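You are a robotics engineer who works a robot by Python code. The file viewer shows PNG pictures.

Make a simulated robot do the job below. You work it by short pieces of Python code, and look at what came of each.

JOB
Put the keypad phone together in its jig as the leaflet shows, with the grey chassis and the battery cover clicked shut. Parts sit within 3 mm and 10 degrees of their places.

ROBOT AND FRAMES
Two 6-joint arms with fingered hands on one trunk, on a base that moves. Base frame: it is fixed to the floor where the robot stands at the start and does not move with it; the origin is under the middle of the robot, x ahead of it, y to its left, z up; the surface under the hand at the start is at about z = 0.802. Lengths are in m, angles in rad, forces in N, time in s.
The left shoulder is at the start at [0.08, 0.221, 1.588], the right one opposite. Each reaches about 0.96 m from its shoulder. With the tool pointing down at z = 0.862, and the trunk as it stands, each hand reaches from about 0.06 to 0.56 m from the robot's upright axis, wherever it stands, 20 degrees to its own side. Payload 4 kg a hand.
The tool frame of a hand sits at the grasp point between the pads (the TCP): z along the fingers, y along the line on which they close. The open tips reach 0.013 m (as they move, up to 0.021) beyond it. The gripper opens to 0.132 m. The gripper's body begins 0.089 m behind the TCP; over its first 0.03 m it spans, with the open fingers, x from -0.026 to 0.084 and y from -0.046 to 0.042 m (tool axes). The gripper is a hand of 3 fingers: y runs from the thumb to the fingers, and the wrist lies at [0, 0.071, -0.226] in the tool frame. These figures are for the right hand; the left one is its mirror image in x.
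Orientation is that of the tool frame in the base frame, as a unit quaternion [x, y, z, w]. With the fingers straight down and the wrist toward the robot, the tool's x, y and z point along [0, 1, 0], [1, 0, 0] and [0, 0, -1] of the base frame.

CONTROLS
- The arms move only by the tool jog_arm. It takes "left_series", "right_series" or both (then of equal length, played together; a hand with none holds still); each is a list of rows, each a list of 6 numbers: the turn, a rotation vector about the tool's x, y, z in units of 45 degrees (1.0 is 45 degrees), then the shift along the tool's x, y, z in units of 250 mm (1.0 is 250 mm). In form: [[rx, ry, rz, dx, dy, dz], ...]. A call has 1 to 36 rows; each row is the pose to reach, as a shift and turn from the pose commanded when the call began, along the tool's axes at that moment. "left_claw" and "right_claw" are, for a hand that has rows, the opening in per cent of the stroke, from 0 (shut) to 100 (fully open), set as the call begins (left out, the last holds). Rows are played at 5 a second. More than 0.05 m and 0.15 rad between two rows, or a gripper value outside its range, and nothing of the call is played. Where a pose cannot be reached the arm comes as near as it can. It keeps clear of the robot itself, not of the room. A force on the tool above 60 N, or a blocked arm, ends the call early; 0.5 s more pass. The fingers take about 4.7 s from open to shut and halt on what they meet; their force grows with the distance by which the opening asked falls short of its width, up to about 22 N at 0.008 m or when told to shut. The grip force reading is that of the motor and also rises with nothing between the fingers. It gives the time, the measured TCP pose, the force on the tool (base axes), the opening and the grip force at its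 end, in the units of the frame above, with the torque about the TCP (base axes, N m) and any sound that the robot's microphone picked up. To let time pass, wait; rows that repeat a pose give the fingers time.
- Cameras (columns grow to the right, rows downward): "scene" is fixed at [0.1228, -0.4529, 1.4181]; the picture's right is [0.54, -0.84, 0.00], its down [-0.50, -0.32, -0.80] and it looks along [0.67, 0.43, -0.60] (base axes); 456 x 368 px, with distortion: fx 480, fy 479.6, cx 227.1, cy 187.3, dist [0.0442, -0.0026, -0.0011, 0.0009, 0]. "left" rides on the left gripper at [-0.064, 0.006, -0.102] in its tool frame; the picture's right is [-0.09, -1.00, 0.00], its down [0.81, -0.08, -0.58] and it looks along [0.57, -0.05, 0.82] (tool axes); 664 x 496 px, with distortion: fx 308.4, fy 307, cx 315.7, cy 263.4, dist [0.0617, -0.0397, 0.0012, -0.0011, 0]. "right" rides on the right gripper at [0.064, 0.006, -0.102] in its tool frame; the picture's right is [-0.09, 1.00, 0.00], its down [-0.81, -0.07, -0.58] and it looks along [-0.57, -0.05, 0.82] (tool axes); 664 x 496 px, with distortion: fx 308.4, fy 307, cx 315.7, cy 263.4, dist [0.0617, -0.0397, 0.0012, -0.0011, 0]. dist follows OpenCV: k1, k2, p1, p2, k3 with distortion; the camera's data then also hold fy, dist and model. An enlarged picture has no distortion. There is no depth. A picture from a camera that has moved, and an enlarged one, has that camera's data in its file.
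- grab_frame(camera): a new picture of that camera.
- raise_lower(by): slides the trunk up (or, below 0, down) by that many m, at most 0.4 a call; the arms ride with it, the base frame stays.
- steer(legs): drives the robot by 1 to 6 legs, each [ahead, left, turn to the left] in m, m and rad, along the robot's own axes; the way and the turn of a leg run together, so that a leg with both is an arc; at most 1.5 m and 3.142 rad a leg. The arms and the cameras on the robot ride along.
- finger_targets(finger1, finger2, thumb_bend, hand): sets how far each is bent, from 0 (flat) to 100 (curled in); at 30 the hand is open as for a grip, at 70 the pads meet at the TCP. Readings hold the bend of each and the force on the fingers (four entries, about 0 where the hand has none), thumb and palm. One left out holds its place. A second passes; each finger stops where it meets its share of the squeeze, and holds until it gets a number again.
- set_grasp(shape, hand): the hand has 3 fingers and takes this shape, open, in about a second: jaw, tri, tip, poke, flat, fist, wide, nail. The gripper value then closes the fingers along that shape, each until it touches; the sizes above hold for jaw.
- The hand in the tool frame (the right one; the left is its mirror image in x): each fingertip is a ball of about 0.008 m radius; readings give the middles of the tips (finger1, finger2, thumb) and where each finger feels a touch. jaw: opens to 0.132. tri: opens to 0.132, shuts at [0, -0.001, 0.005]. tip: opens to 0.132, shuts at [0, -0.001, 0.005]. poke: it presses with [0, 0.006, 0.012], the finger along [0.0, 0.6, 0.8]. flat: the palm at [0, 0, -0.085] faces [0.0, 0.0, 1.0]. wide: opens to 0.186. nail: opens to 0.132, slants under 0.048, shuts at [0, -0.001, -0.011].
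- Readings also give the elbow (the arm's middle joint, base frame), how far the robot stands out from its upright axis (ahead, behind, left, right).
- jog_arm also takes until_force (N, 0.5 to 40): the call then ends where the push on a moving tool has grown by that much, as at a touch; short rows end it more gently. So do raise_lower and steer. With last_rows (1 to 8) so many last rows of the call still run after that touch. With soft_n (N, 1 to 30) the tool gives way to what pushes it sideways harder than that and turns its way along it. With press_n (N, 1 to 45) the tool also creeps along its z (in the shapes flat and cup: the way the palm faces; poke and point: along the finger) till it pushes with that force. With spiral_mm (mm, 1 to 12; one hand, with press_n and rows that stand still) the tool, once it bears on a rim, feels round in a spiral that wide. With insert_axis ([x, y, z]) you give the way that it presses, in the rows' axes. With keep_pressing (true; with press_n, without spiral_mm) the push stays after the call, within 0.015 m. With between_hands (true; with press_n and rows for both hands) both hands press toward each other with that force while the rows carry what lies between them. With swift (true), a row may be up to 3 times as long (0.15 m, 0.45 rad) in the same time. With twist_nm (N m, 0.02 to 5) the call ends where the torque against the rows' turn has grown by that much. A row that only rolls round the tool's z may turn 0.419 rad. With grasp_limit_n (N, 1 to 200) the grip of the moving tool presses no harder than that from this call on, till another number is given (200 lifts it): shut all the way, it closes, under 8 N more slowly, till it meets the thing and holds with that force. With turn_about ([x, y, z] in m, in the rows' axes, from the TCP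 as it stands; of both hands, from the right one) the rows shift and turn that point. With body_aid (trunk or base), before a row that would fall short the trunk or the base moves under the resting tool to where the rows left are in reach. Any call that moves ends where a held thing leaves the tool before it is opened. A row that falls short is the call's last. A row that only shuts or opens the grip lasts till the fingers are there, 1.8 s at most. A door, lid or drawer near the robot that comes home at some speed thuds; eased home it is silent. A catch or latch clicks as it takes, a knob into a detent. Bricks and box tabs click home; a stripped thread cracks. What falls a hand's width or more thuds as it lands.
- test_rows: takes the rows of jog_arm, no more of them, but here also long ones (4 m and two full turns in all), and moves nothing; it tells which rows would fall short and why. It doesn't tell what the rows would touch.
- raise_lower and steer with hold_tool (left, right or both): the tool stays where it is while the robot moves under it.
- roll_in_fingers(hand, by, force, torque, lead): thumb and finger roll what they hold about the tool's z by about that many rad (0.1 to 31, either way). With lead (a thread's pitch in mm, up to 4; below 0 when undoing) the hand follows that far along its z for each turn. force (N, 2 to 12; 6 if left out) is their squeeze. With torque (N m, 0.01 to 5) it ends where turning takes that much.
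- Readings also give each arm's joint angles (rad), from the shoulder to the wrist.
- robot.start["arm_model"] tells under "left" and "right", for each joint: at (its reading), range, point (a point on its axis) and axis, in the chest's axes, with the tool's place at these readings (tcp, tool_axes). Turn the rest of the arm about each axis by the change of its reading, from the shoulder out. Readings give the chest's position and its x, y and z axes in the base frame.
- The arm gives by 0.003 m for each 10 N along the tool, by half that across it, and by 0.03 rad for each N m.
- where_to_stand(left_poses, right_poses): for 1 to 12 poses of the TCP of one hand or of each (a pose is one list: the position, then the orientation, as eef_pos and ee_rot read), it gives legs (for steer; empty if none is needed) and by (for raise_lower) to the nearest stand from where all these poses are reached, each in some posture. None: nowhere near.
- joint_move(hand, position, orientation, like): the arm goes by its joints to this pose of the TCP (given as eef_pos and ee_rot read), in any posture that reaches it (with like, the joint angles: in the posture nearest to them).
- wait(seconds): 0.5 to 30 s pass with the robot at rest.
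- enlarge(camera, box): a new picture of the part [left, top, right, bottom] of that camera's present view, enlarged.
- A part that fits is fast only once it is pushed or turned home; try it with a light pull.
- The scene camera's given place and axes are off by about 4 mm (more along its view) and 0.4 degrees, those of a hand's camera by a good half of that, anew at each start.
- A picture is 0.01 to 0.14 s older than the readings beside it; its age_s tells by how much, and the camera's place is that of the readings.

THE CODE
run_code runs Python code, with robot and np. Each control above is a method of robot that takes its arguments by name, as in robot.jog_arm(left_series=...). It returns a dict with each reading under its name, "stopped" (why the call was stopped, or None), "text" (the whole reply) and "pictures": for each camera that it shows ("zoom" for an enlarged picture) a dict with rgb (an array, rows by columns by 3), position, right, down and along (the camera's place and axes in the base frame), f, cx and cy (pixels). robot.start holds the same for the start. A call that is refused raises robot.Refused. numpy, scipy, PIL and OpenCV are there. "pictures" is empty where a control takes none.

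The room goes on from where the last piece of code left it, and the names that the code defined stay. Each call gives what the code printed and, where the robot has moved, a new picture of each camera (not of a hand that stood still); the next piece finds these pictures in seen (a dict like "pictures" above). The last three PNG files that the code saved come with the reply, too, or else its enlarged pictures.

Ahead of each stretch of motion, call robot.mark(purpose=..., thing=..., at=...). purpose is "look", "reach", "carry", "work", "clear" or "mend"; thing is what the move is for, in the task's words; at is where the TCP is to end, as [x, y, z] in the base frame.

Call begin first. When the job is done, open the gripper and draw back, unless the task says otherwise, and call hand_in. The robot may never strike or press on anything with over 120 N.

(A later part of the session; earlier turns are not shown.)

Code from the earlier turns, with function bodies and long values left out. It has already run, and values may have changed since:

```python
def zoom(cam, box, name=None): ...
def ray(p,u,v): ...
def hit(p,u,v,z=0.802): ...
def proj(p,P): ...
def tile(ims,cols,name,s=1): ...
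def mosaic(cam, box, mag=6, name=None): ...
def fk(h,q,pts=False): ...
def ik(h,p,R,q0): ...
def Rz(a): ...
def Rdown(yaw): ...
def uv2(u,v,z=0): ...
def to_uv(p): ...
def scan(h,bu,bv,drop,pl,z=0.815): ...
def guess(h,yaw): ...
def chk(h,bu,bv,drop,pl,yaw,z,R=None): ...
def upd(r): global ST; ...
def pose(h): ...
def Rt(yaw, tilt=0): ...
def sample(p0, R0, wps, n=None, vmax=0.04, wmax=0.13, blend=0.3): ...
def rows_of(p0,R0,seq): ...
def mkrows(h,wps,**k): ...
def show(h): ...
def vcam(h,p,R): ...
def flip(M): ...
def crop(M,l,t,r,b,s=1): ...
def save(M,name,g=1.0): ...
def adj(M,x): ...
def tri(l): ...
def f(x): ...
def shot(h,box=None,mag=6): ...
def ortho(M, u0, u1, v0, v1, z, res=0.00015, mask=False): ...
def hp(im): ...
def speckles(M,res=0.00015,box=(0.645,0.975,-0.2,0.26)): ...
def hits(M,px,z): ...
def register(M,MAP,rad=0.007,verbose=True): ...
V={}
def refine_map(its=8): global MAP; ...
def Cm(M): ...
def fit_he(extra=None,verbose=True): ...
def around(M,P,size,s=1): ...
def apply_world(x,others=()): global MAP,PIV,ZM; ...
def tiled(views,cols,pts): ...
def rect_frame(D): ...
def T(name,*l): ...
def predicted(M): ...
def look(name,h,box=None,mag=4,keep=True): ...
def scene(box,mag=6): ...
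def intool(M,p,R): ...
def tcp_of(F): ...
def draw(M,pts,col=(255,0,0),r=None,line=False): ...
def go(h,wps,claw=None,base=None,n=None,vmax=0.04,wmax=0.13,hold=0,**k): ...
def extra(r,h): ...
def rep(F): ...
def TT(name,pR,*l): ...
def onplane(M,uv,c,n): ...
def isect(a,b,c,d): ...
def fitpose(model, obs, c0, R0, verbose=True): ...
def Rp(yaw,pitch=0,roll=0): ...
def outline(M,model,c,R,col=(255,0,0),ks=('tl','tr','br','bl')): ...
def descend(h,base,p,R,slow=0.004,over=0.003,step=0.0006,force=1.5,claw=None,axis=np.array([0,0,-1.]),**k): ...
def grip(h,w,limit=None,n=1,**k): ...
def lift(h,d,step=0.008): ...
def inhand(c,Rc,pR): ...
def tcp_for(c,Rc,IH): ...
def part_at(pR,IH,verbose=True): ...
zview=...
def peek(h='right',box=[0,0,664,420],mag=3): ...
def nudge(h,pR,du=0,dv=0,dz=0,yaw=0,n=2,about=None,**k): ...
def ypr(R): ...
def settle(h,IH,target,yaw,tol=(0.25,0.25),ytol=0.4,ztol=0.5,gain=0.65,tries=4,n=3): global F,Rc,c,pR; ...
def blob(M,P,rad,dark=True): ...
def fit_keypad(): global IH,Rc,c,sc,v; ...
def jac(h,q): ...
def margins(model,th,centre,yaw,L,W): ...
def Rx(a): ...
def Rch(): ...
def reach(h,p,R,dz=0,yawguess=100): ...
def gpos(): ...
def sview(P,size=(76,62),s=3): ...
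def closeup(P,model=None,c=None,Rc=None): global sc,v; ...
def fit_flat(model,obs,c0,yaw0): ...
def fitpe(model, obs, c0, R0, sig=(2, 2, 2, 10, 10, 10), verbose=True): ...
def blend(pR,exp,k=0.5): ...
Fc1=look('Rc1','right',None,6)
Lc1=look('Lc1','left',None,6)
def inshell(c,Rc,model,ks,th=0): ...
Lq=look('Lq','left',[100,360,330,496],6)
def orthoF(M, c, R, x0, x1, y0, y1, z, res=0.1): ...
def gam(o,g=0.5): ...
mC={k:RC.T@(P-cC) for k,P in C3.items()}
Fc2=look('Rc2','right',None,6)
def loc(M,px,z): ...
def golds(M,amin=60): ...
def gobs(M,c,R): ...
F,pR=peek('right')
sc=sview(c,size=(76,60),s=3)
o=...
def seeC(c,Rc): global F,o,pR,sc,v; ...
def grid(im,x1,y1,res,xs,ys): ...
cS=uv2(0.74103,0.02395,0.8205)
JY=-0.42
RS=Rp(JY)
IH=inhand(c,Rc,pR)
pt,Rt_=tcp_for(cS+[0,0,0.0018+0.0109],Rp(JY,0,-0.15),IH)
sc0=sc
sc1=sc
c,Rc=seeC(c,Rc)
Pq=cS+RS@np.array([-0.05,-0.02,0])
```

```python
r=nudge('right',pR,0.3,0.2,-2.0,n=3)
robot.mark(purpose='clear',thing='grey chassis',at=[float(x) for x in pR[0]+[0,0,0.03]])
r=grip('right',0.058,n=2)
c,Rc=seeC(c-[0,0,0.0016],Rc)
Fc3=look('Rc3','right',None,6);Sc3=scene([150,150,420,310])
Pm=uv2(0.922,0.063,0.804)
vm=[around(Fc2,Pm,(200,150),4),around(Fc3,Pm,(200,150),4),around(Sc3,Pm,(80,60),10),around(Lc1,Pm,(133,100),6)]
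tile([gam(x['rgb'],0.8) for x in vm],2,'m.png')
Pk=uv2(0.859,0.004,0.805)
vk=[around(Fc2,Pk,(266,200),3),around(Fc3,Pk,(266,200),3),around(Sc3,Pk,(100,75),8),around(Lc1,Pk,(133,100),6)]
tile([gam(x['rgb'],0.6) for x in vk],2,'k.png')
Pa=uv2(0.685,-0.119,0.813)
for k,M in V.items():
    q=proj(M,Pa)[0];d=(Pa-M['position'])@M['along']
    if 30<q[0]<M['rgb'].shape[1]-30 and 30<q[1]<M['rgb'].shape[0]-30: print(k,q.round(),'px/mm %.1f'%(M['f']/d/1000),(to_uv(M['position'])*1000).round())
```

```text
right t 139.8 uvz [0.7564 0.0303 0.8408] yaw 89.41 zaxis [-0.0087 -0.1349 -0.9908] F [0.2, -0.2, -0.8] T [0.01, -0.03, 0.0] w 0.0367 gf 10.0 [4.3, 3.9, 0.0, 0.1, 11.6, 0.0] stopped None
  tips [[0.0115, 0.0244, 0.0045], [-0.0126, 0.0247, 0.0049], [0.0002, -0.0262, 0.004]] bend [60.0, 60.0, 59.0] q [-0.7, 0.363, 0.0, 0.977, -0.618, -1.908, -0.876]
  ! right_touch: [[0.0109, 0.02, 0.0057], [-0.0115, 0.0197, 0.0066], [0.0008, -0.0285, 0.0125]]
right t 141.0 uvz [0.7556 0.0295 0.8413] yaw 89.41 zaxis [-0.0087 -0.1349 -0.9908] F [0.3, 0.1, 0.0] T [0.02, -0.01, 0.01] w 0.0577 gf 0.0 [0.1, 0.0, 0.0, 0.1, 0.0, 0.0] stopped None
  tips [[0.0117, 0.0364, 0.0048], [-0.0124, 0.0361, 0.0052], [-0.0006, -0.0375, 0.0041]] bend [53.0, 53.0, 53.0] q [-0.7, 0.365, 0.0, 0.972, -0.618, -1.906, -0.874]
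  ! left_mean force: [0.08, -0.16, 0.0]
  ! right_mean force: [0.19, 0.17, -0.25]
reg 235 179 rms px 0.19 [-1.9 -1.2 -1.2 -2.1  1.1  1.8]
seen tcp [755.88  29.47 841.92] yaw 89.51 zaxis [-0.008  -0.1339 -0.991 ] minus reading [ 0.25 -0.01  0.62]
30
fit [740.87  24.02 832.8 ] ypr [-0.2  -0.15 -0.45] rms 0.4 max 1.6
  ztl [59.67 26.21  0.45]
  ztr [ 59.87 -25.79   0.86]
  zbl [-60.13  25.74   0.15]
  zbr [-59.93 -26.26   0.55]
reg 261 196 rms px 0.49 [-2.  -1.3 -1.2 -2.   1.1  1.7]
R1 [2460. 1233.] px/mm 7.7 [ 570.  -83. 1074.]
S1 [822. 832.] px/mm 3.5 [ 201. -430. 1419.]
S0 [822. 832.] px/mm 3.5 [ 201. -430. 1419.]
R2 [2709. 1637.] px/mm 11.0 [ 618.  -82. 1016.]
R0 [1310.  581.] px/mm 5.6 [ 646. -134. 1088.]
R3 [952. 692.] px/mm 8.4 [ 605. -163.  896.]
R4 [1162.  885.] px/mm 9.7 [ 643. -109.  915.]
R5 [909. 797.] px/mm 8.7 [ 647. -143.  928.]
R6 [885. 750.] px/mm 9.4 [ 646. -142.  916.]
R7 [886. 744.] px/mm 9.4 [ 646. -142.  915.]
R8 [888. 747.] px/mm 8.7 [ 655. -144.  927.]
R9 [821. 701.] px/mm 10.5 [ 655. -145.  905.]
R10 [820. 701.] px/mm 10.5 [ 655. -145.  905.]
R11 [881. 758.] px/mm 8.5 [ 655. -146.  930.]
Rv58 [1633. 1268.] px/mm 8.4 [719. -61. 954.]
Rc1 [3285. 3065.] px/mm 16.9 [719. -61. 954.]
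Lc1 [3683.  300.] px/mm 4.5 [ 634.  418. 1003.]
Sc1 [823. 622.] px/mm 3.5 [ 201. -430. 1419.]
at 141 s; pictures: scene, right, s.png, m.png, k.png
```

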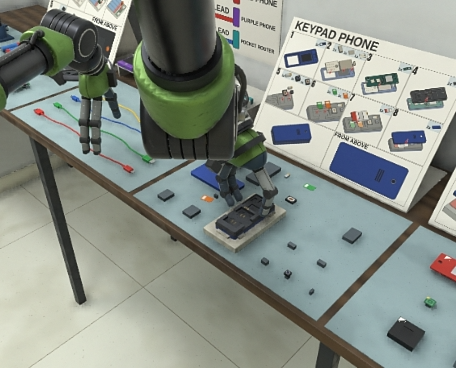

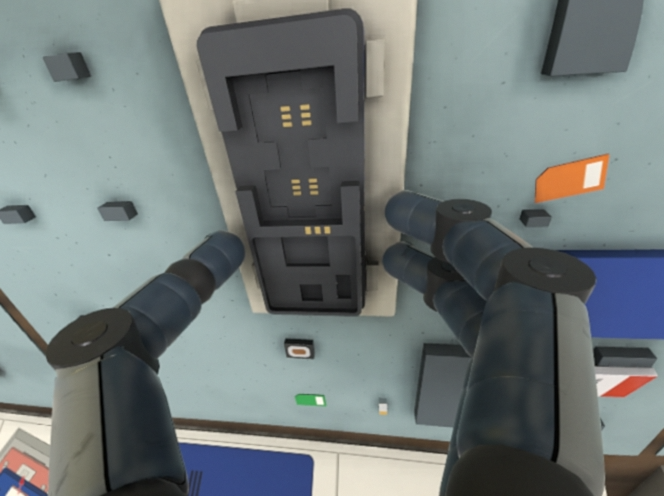

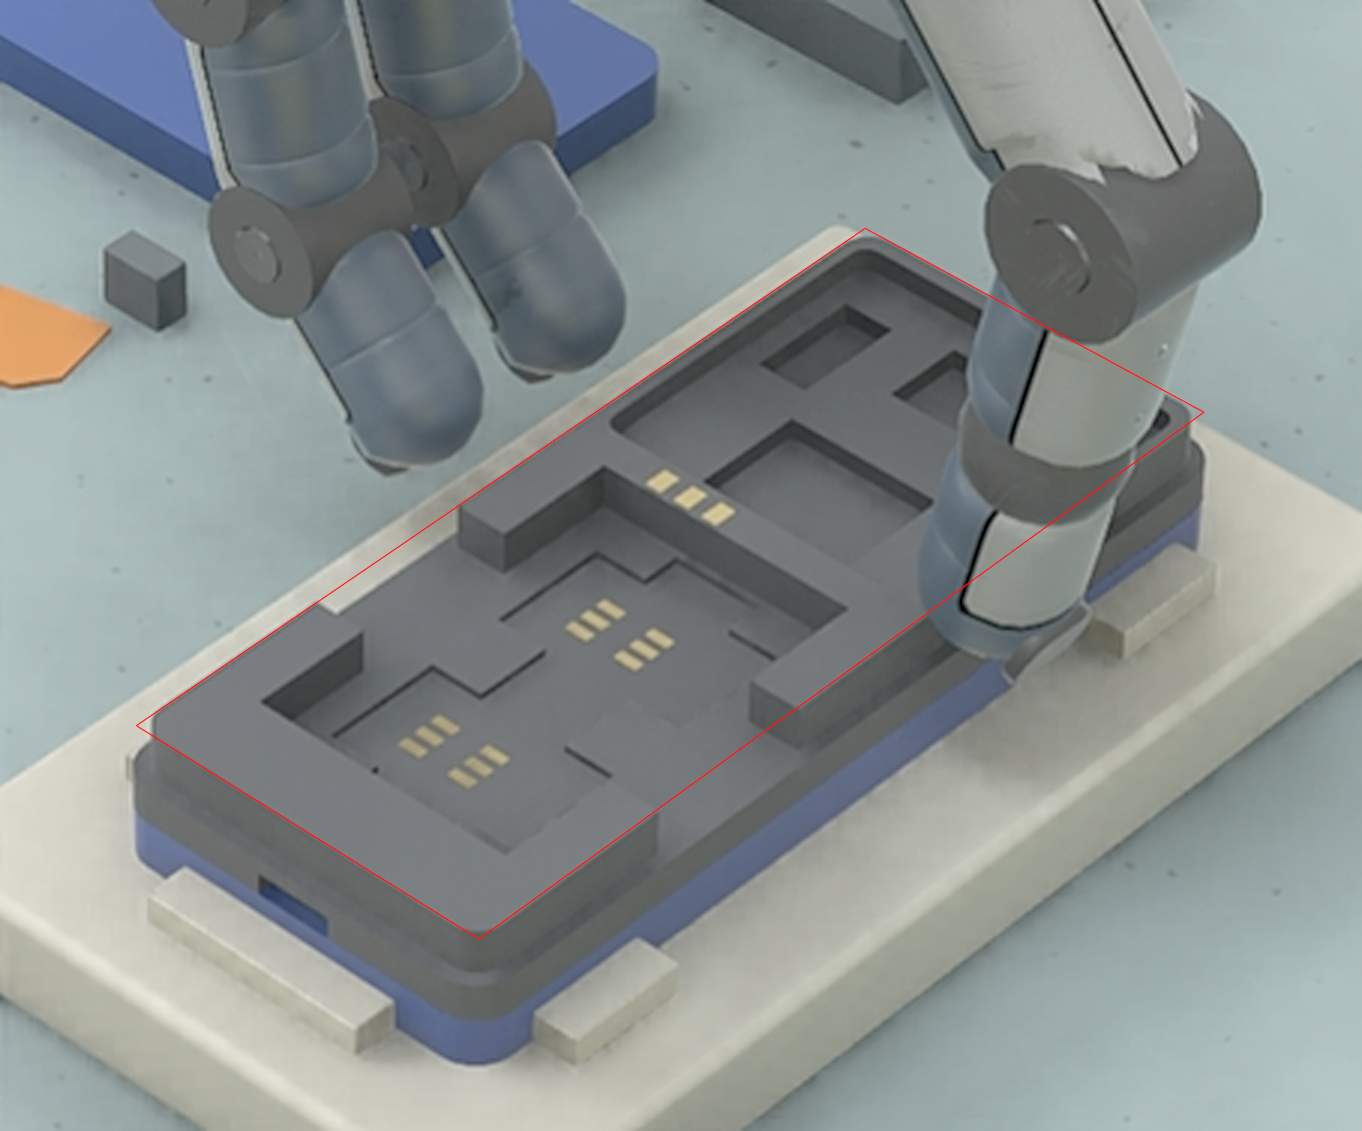

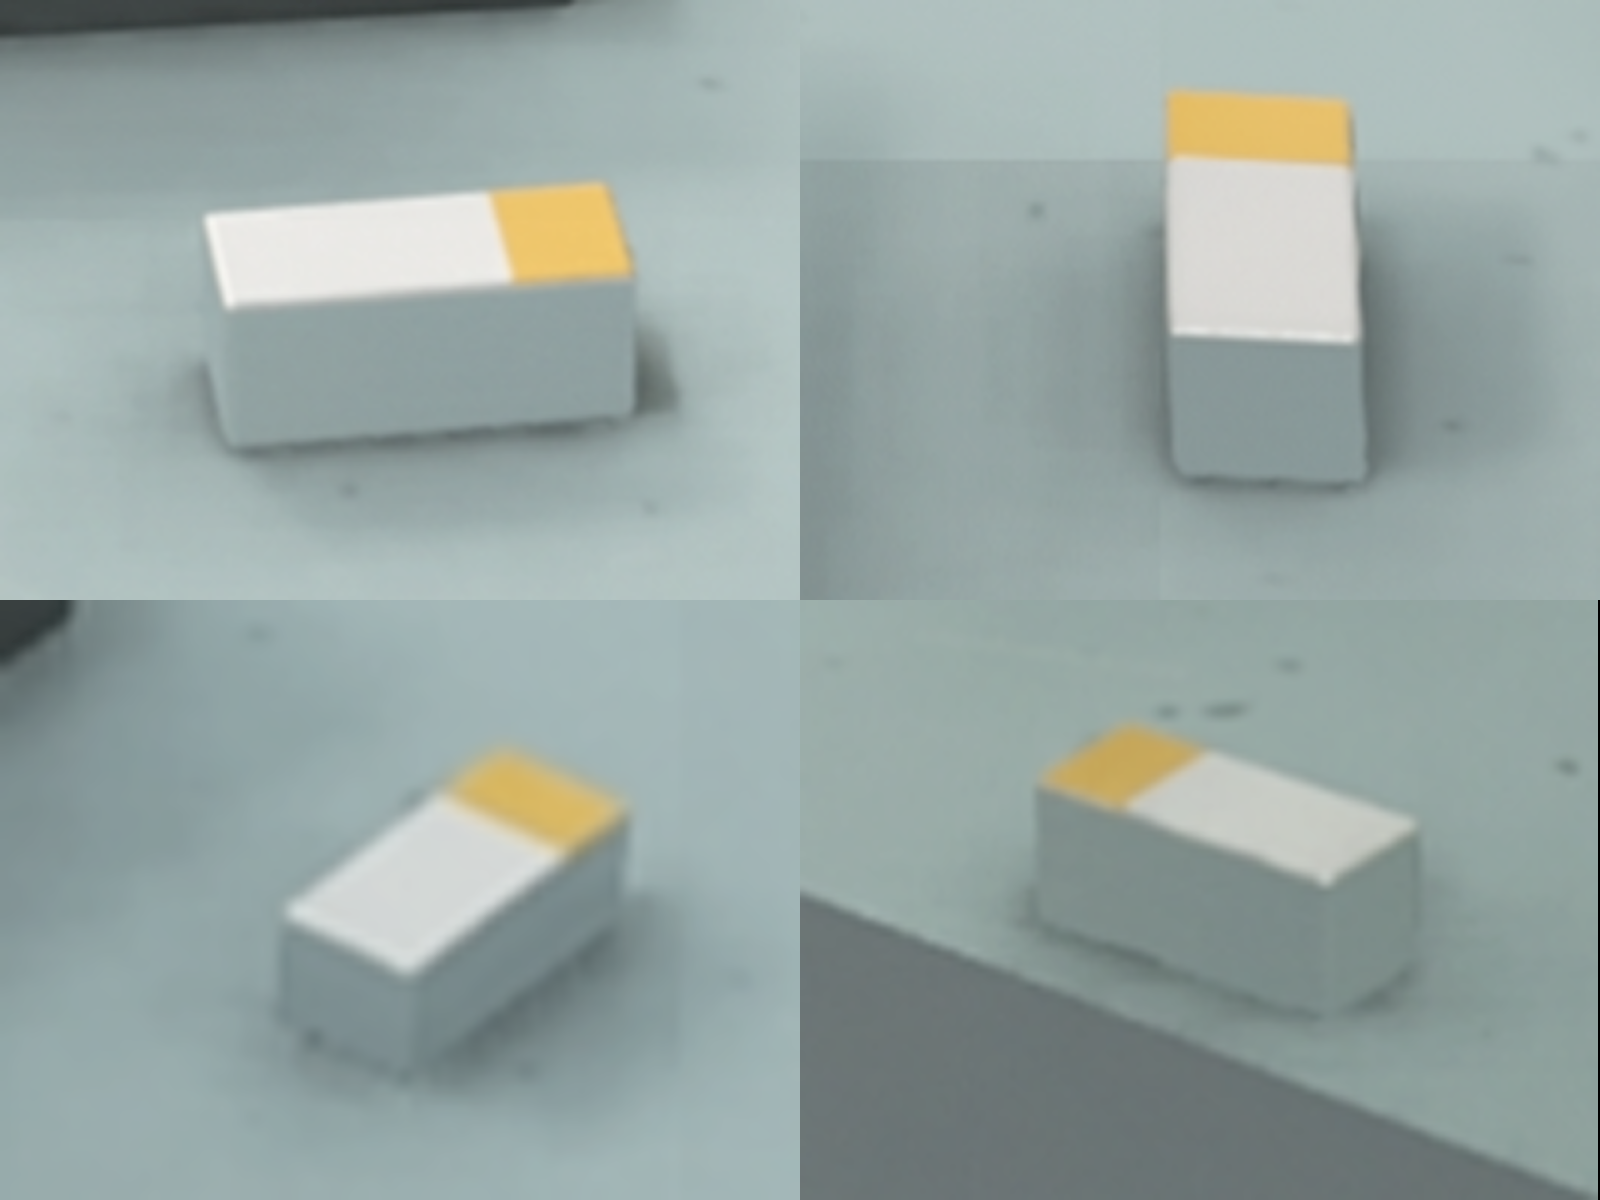

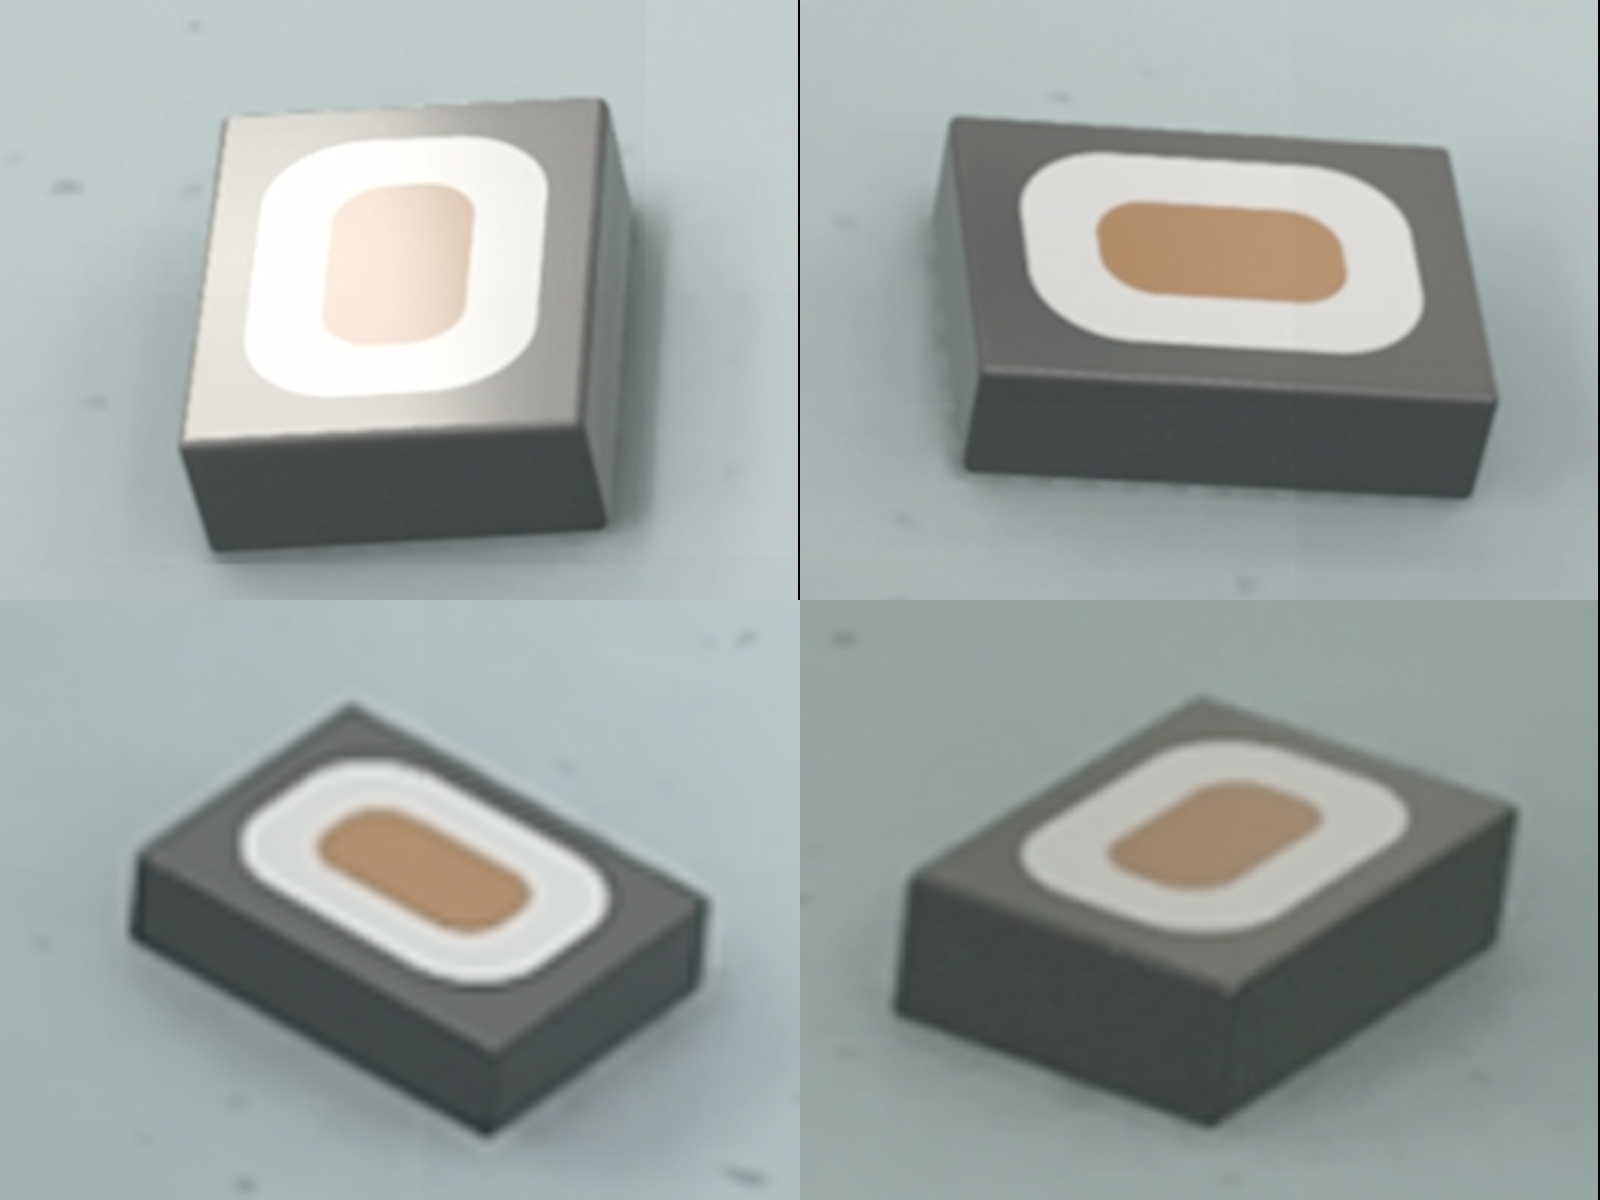

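```python
pm=dict(tl=[(606,182),(1168,91),(503,745),(1035,781)],tr=[(634,274),(1349,100),(632,806),(1132,722)],br=[(229,308),(1360,344),(410,978),(1421,823)],bl=[(204,214),(1169,334),(283,912),(1328,886)])
Dm={k:T(k,*tiled(vm,2,x)) for k,x in pm.items()};cM,RM,mM=rect_frame(Dm)
pk=dict(tl=[(605,97),(952,116),(352,701),(910,874)],tr=[(582,422),(1449,148),(710,900),(1202,695)],br=[(182,443),(1497,399),(496,1052),(1519,809)],bl=[(225,117),(981,369),(139,855),(1234,985)])
Dk={k:T(k,*tiled(vk,2,x)) for k,x in pk.items()};cK,RK,mK=rect_frame(Dk)
va=[around(V['R2'],Pa,(266,200),3),around(Fc1,Pa,(400,300),2),around(Sc3,Pa,(100,75),8),around(Lc1,Pa,(133,100),6)]
tile([gam(x['rgb'],0.6) for x in va],2,'a.png')
lf=scene([255,15,456,200]);save(crop(lf,0,0,9999,9999,1.4),'lf.png',1)
```

```text
tl [929.13  64.3  807.05] res [2.0, 2.9, 3.4, 3.0] 
tr [929.26  58.45 807.12] res [0.9, 0.9, 2.3, 2.5] 
br [915.53  57.99 806.94] res [5.8, 2.5, 3.7, 1.5] 
bl [915.36  63.87 806.93] res [3.8, 1.9, 2.1, 3.7] 
centre [922.322   61.1525 807.0119] L,W 13.76 5.86 ypr [ 1.65 -0.62 -0.37]
tl [866.9   13.09 807.06] res [1.4, 1.1, 0.6, 1.8] 
tr [866.35  -6.54 807.08] res [4.6, 1.0, 1.3, 2.8] 
br [851.75  -6.06 807.01] res [4.3, 1.1, 1.0, 2.4] 
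bl [852.25  13.43 807.04] res [2.0, 4.6, 4.8, 5.0] 
centre [859.3132   3.4792 807.0476] L,W 14.63 19.57 ypr [-1.57 -0.15  0.01]
at 141 s; pictures: a.png, lf.png
```

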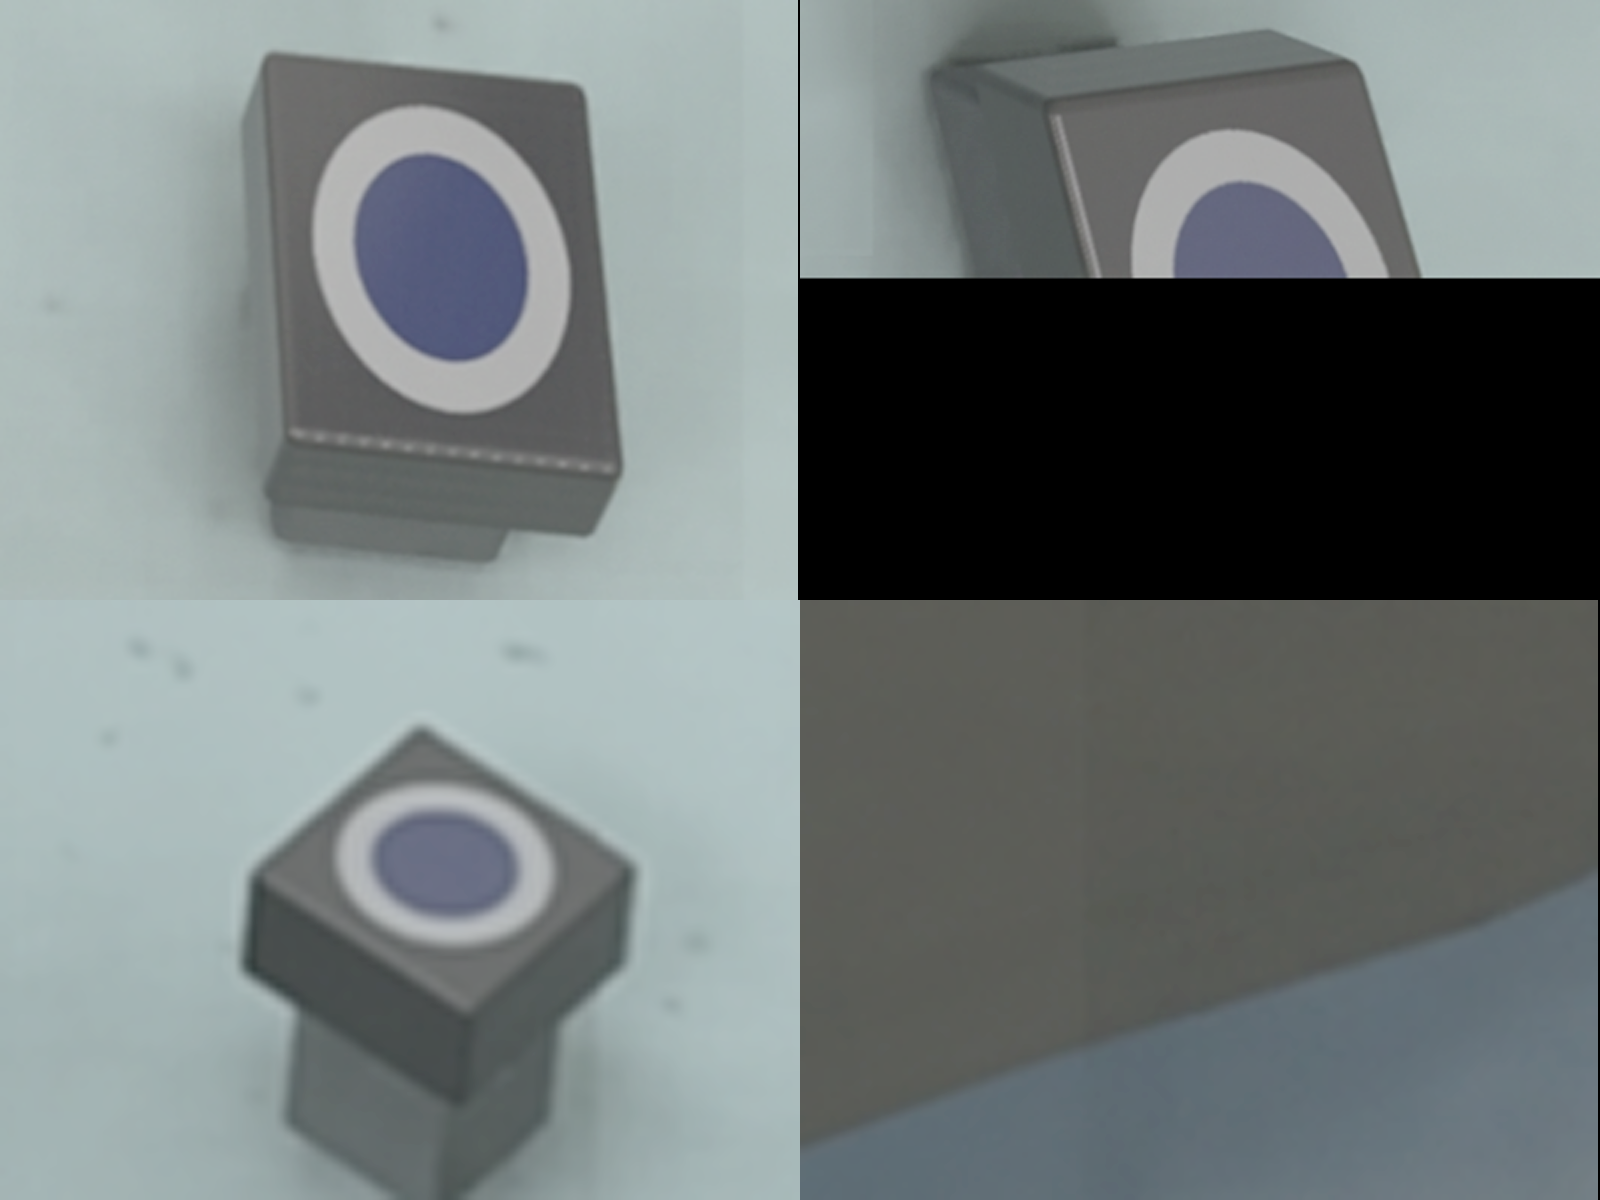

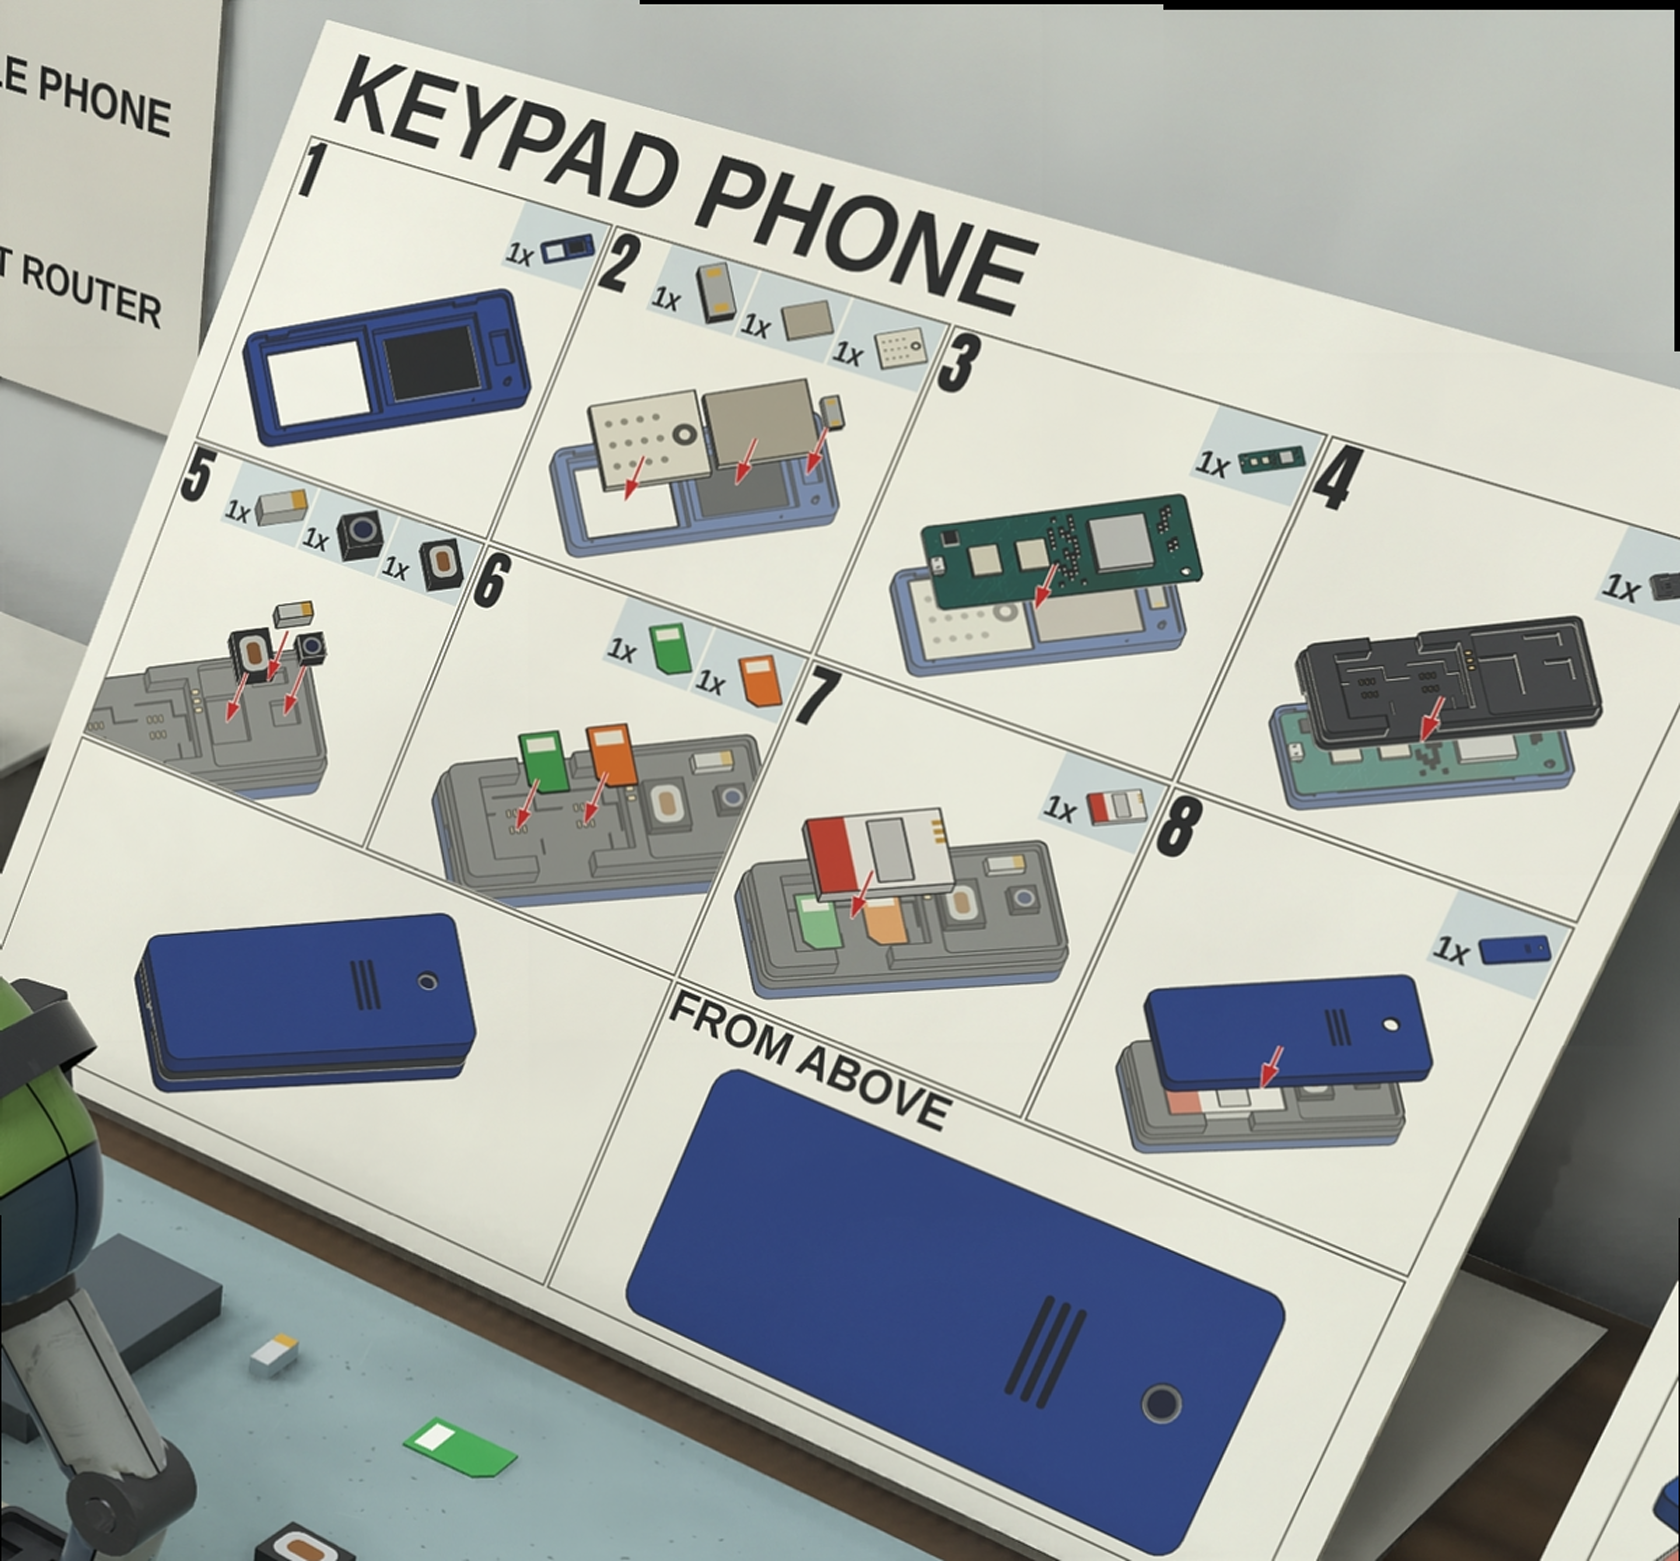

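```python
pa=dict(tl=[(265,52),(1046,103),(421,724)],tr=[(584,85),(1358,57),(638,866)],br=[(624,477),(471,1016)],bl=[(288,439),(251,871)])
Da={k:T(k,*tiled(va,2,x)) for k,x in pa.items()};cA,RA,mA=rect_frame(Da)
lfv=crop(lf,0,0,9999,9999,1.4)
print([(to_uv(hit(lfv,*q,z=0.80))*1000).round() for q in [(600,1428),(150,1152)]])
w=around(Fc2,uv2(1.0,-0.1,0.83),(1800,2400),0.5);save(w,'w.png')
```

```text
tl [ 690.45 -115.08  815.15] res [1.4, 0.4, 1.4] 
tr [ 690.42 -124.84  815.05] res [1.2, 2.7, 1.7] 
br [ 680.61 -124.81  815.07] res [1.3, 1.0] 
bl [ 680.71 -115.01  815.14] res [1.7, 1.3] 
centre [ 685.5487 -119.9327  815.1035] L,W 9.77 9.78 ypr [-0.32  0.07  0.51]
[array([960., -16., 800.]), array([983., 151., 800.])]
at 141 s; pictures: w.png
```

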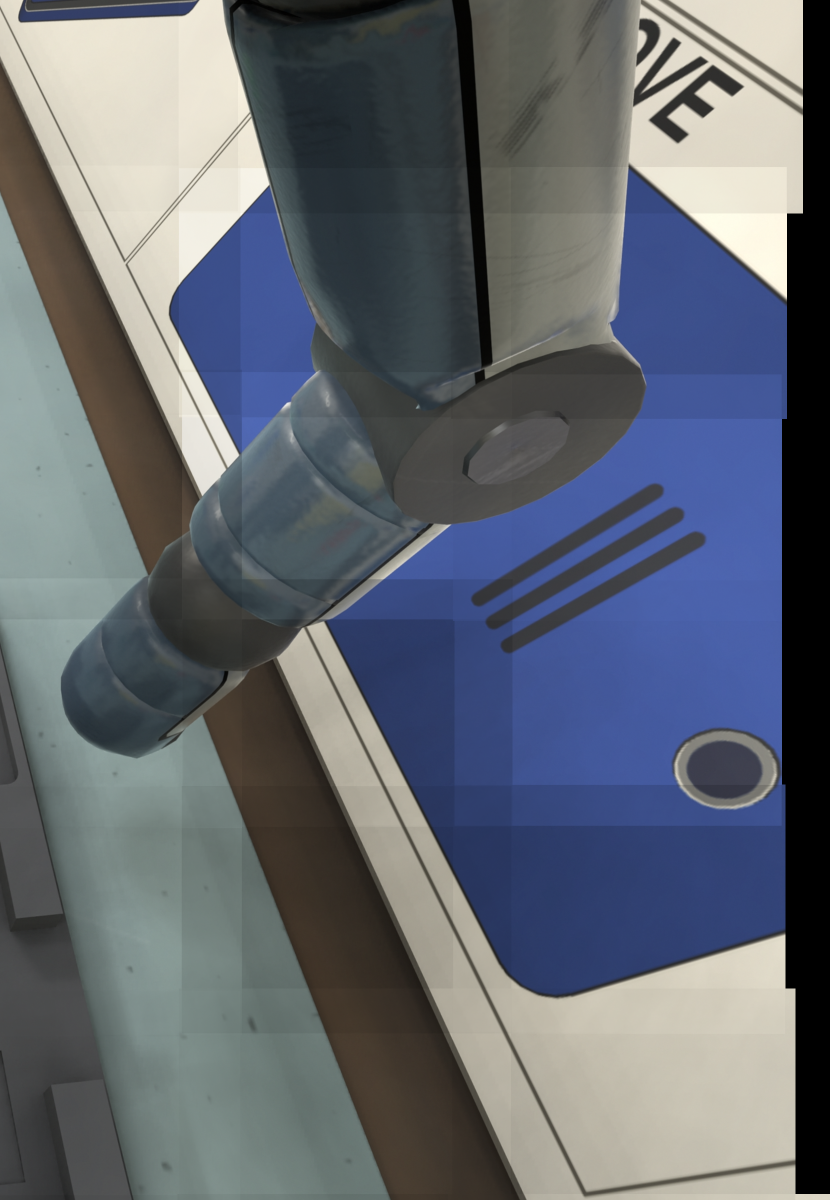

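```python
T('hole',(w,(725,769)),(lfv,(1161,1403)));T('corner',(w,(126,262)),(lfv,(546,1286)));T('slot',(w,(699,539)),(lfv,(1081,1314)))
cP,RP=fit_flat(mC,o,uv2(0.74087,0.02402,0.83275),-0.2)
gpS=np.array([-0.0056,-0.0021,-0.0014])
Rg=Rt(191.5)@Rx(3.0);pg=cM-Rg@gpS;print(to_uv(pg)*1000)
p1=pR[0]+[0,0,0.027];R1_=Rt(95)
ph=pg+[0,0,0.012]
wps0=[(p1,R1_,0.015)]
wps=[(ph+uv2(-0.025,-0.005,0.035),Rt(180)),(ph,Rg,0.012)]
seq=sample(*pR,wps0)+sample(p1,R1_,wps)+[(pg,Rg)];print(len(seq))
print([(to_uv(p)*1000).round(0).tolist() for p,R in seq])
print(robot.test_rows(right_series=rows_of(*pR,seq))['text'])
print(reach('right',pg,Rg,0,190), reach('right',cP+RP@np.array([0.0418,0.0159,0])-Rg@gpS,Rg,0,190))
```

```text
hole [1006.98 -138.14  844.25] res [1.2, 0.5] 
corner [989.19  22.54 811.71] res [0.5, 0.4] 
slot [1016.28 -109.97  852.47] res [2.1, 0.9] 
flat centre [740.89  24.   832.75] yaw -0.12 rms 0.5
[921.4553  55.2614 805.5039]
24
[[756.0, 29.0, 845.0], [756.0, 29.0, 851.0], [756.0, 29.0, 860.0], [756.0, 29.0, 866.0], [756.0, 29.0, 869.0], [760.0, 30.0, 868.0], [767.0, 31.0, 868.0], [779.0, 33.0, 866.0], [791.0, 35.0, 865.0], [802.0, 36.0, 864.0], [814.0, 38.0, 862.0], [825.0, 40.0, 861.0], [837.0, 41.0, 859.0], [848.0, 43.0, 858.0], [860.0, 45.0, 857.0], [872.0, 47.0, 855.0], [883.0, 48.0, 854.0], [893.0, 50.0, 850.0], [902.0, 51.0, 844.0], [908.0, 53.0, 836.0], [915.0, 54.0, 827.0], [919.0, 55.0, 821.0], [921.0, 55.0, 818.0], [921.0, 55.0, 806.0]]
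every row is in reach
right fingertips at the last pose, as now bent (base frame): [[0.88, -0.122, 0.798], [0.881, -0.098, 0.798], [0.955, -0.108, 0.803]]
(array([-0.45,  0.51,  0.64, -0.43, -0.46, -2.55]), np.float64(0.0)) (array([-0.57,  0.03,  1.41, -0.38, -0.77, -2.57]), np.float64(0.0))
at 141 s; pictures: scene
```

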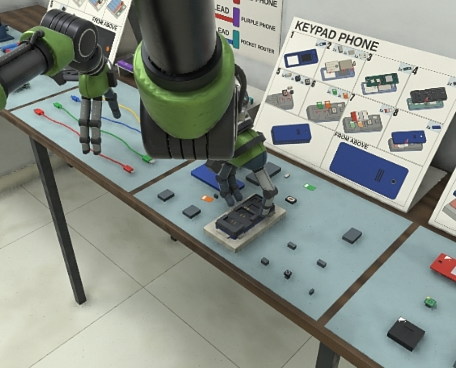

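```python
r=go('right',wps0,base=pR,n=4)
robot.mark(purpose='reach',thing='vibration motor',at=[float(x) for x in pg])
r=upd(robot.set_grasp(shape='nail',hand='right'));show('right')
r=go('right',wps,base=(p1,R1_),claw=0.0125,n=21,hold=1)
F,pR=peek('right',box=[0,0,664,420])
print(inhand(cM,RM,pR)[0]*1000)
def lview(P,size=(60,45),s=3):
    L_=zview(Lq,P,size);return around(L_,P,(size[0]*6,size[1]*6),s)
closeup(cM,mM,cM,RM)
lv=lview(cM+[0,0,0.005]);save(outline(lv,mM,cM,RM),'l.png',0.7)
```

```text
right t 142.3 uvz [0.7574 0.03   0.8695] yaw 94.70 zaxis [-0.0015 -0.0042 -1.    ] F [-0.7, -0.1, 0.4] T [-0.01, 0.0, 0.01] w 0.0577 gf 0.0 [0.0, 0.0, 0.0, 0.0, 0.0, 0.0] stopped None
  tips [[0.0117, 0.0364, 0.0048], [-0.0118, 0.0369, 0.0048], [-0.0006, -0.0375, 0.0041]] bend [53.0, 53.0, 53.0] q [-0.663, 0.251, 0.0, 1.257, -0.595, -1.892, -1.051]
right t 143.2 uvz [0.7572 0.03   0.8694] yaw 94.70 zaxis [-0.0015 -0.0042 -1.    ] F [0.2, -0.4, -0.2] T [-0.02, 0.0, -0.03] w 0.1319 gf 0.0 [0.0, 0.0, 0.0, 0.0, 0.0, 0.0] stopped None
right t 148.1 uvz [0.9196 0.0549 0.8154] yaw -168.67 zaxis [ 0.0511  0.0112 -0.9986] F [0.4, 0.1, -0.4] T [0.08, 0.01, -0.03] w 0.0121 gf 0.0 [0.0, 0.0, 0.0, 0.0, 0.0, 0.1] stopped None
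  tips [[0.0131, 0.0137, -0.0111], [-0.0118, 0.0143, -0.0117], [0.0002, -0.0155, -0.0123]] bend [72.0, 72.0, 53.0] q [-0.457, 0.459, 0.0, 0.768, -0.386, -0.529, -2.597]
reg 99 87 rms px 0.30 [-1.7  0.2 -0.3  0.4 -1.3  2.3]
seen tcp [919.43  56.31 816.74] yaw -168.56 zaxis [ 0.0511  0.0101 -0.9986] minus reading [-0.18  1.39  1.34]
[-4.1778 -3.2846  9.9127]
at 148 s; pictures: scene, right, v.png, s.png, l.png
```

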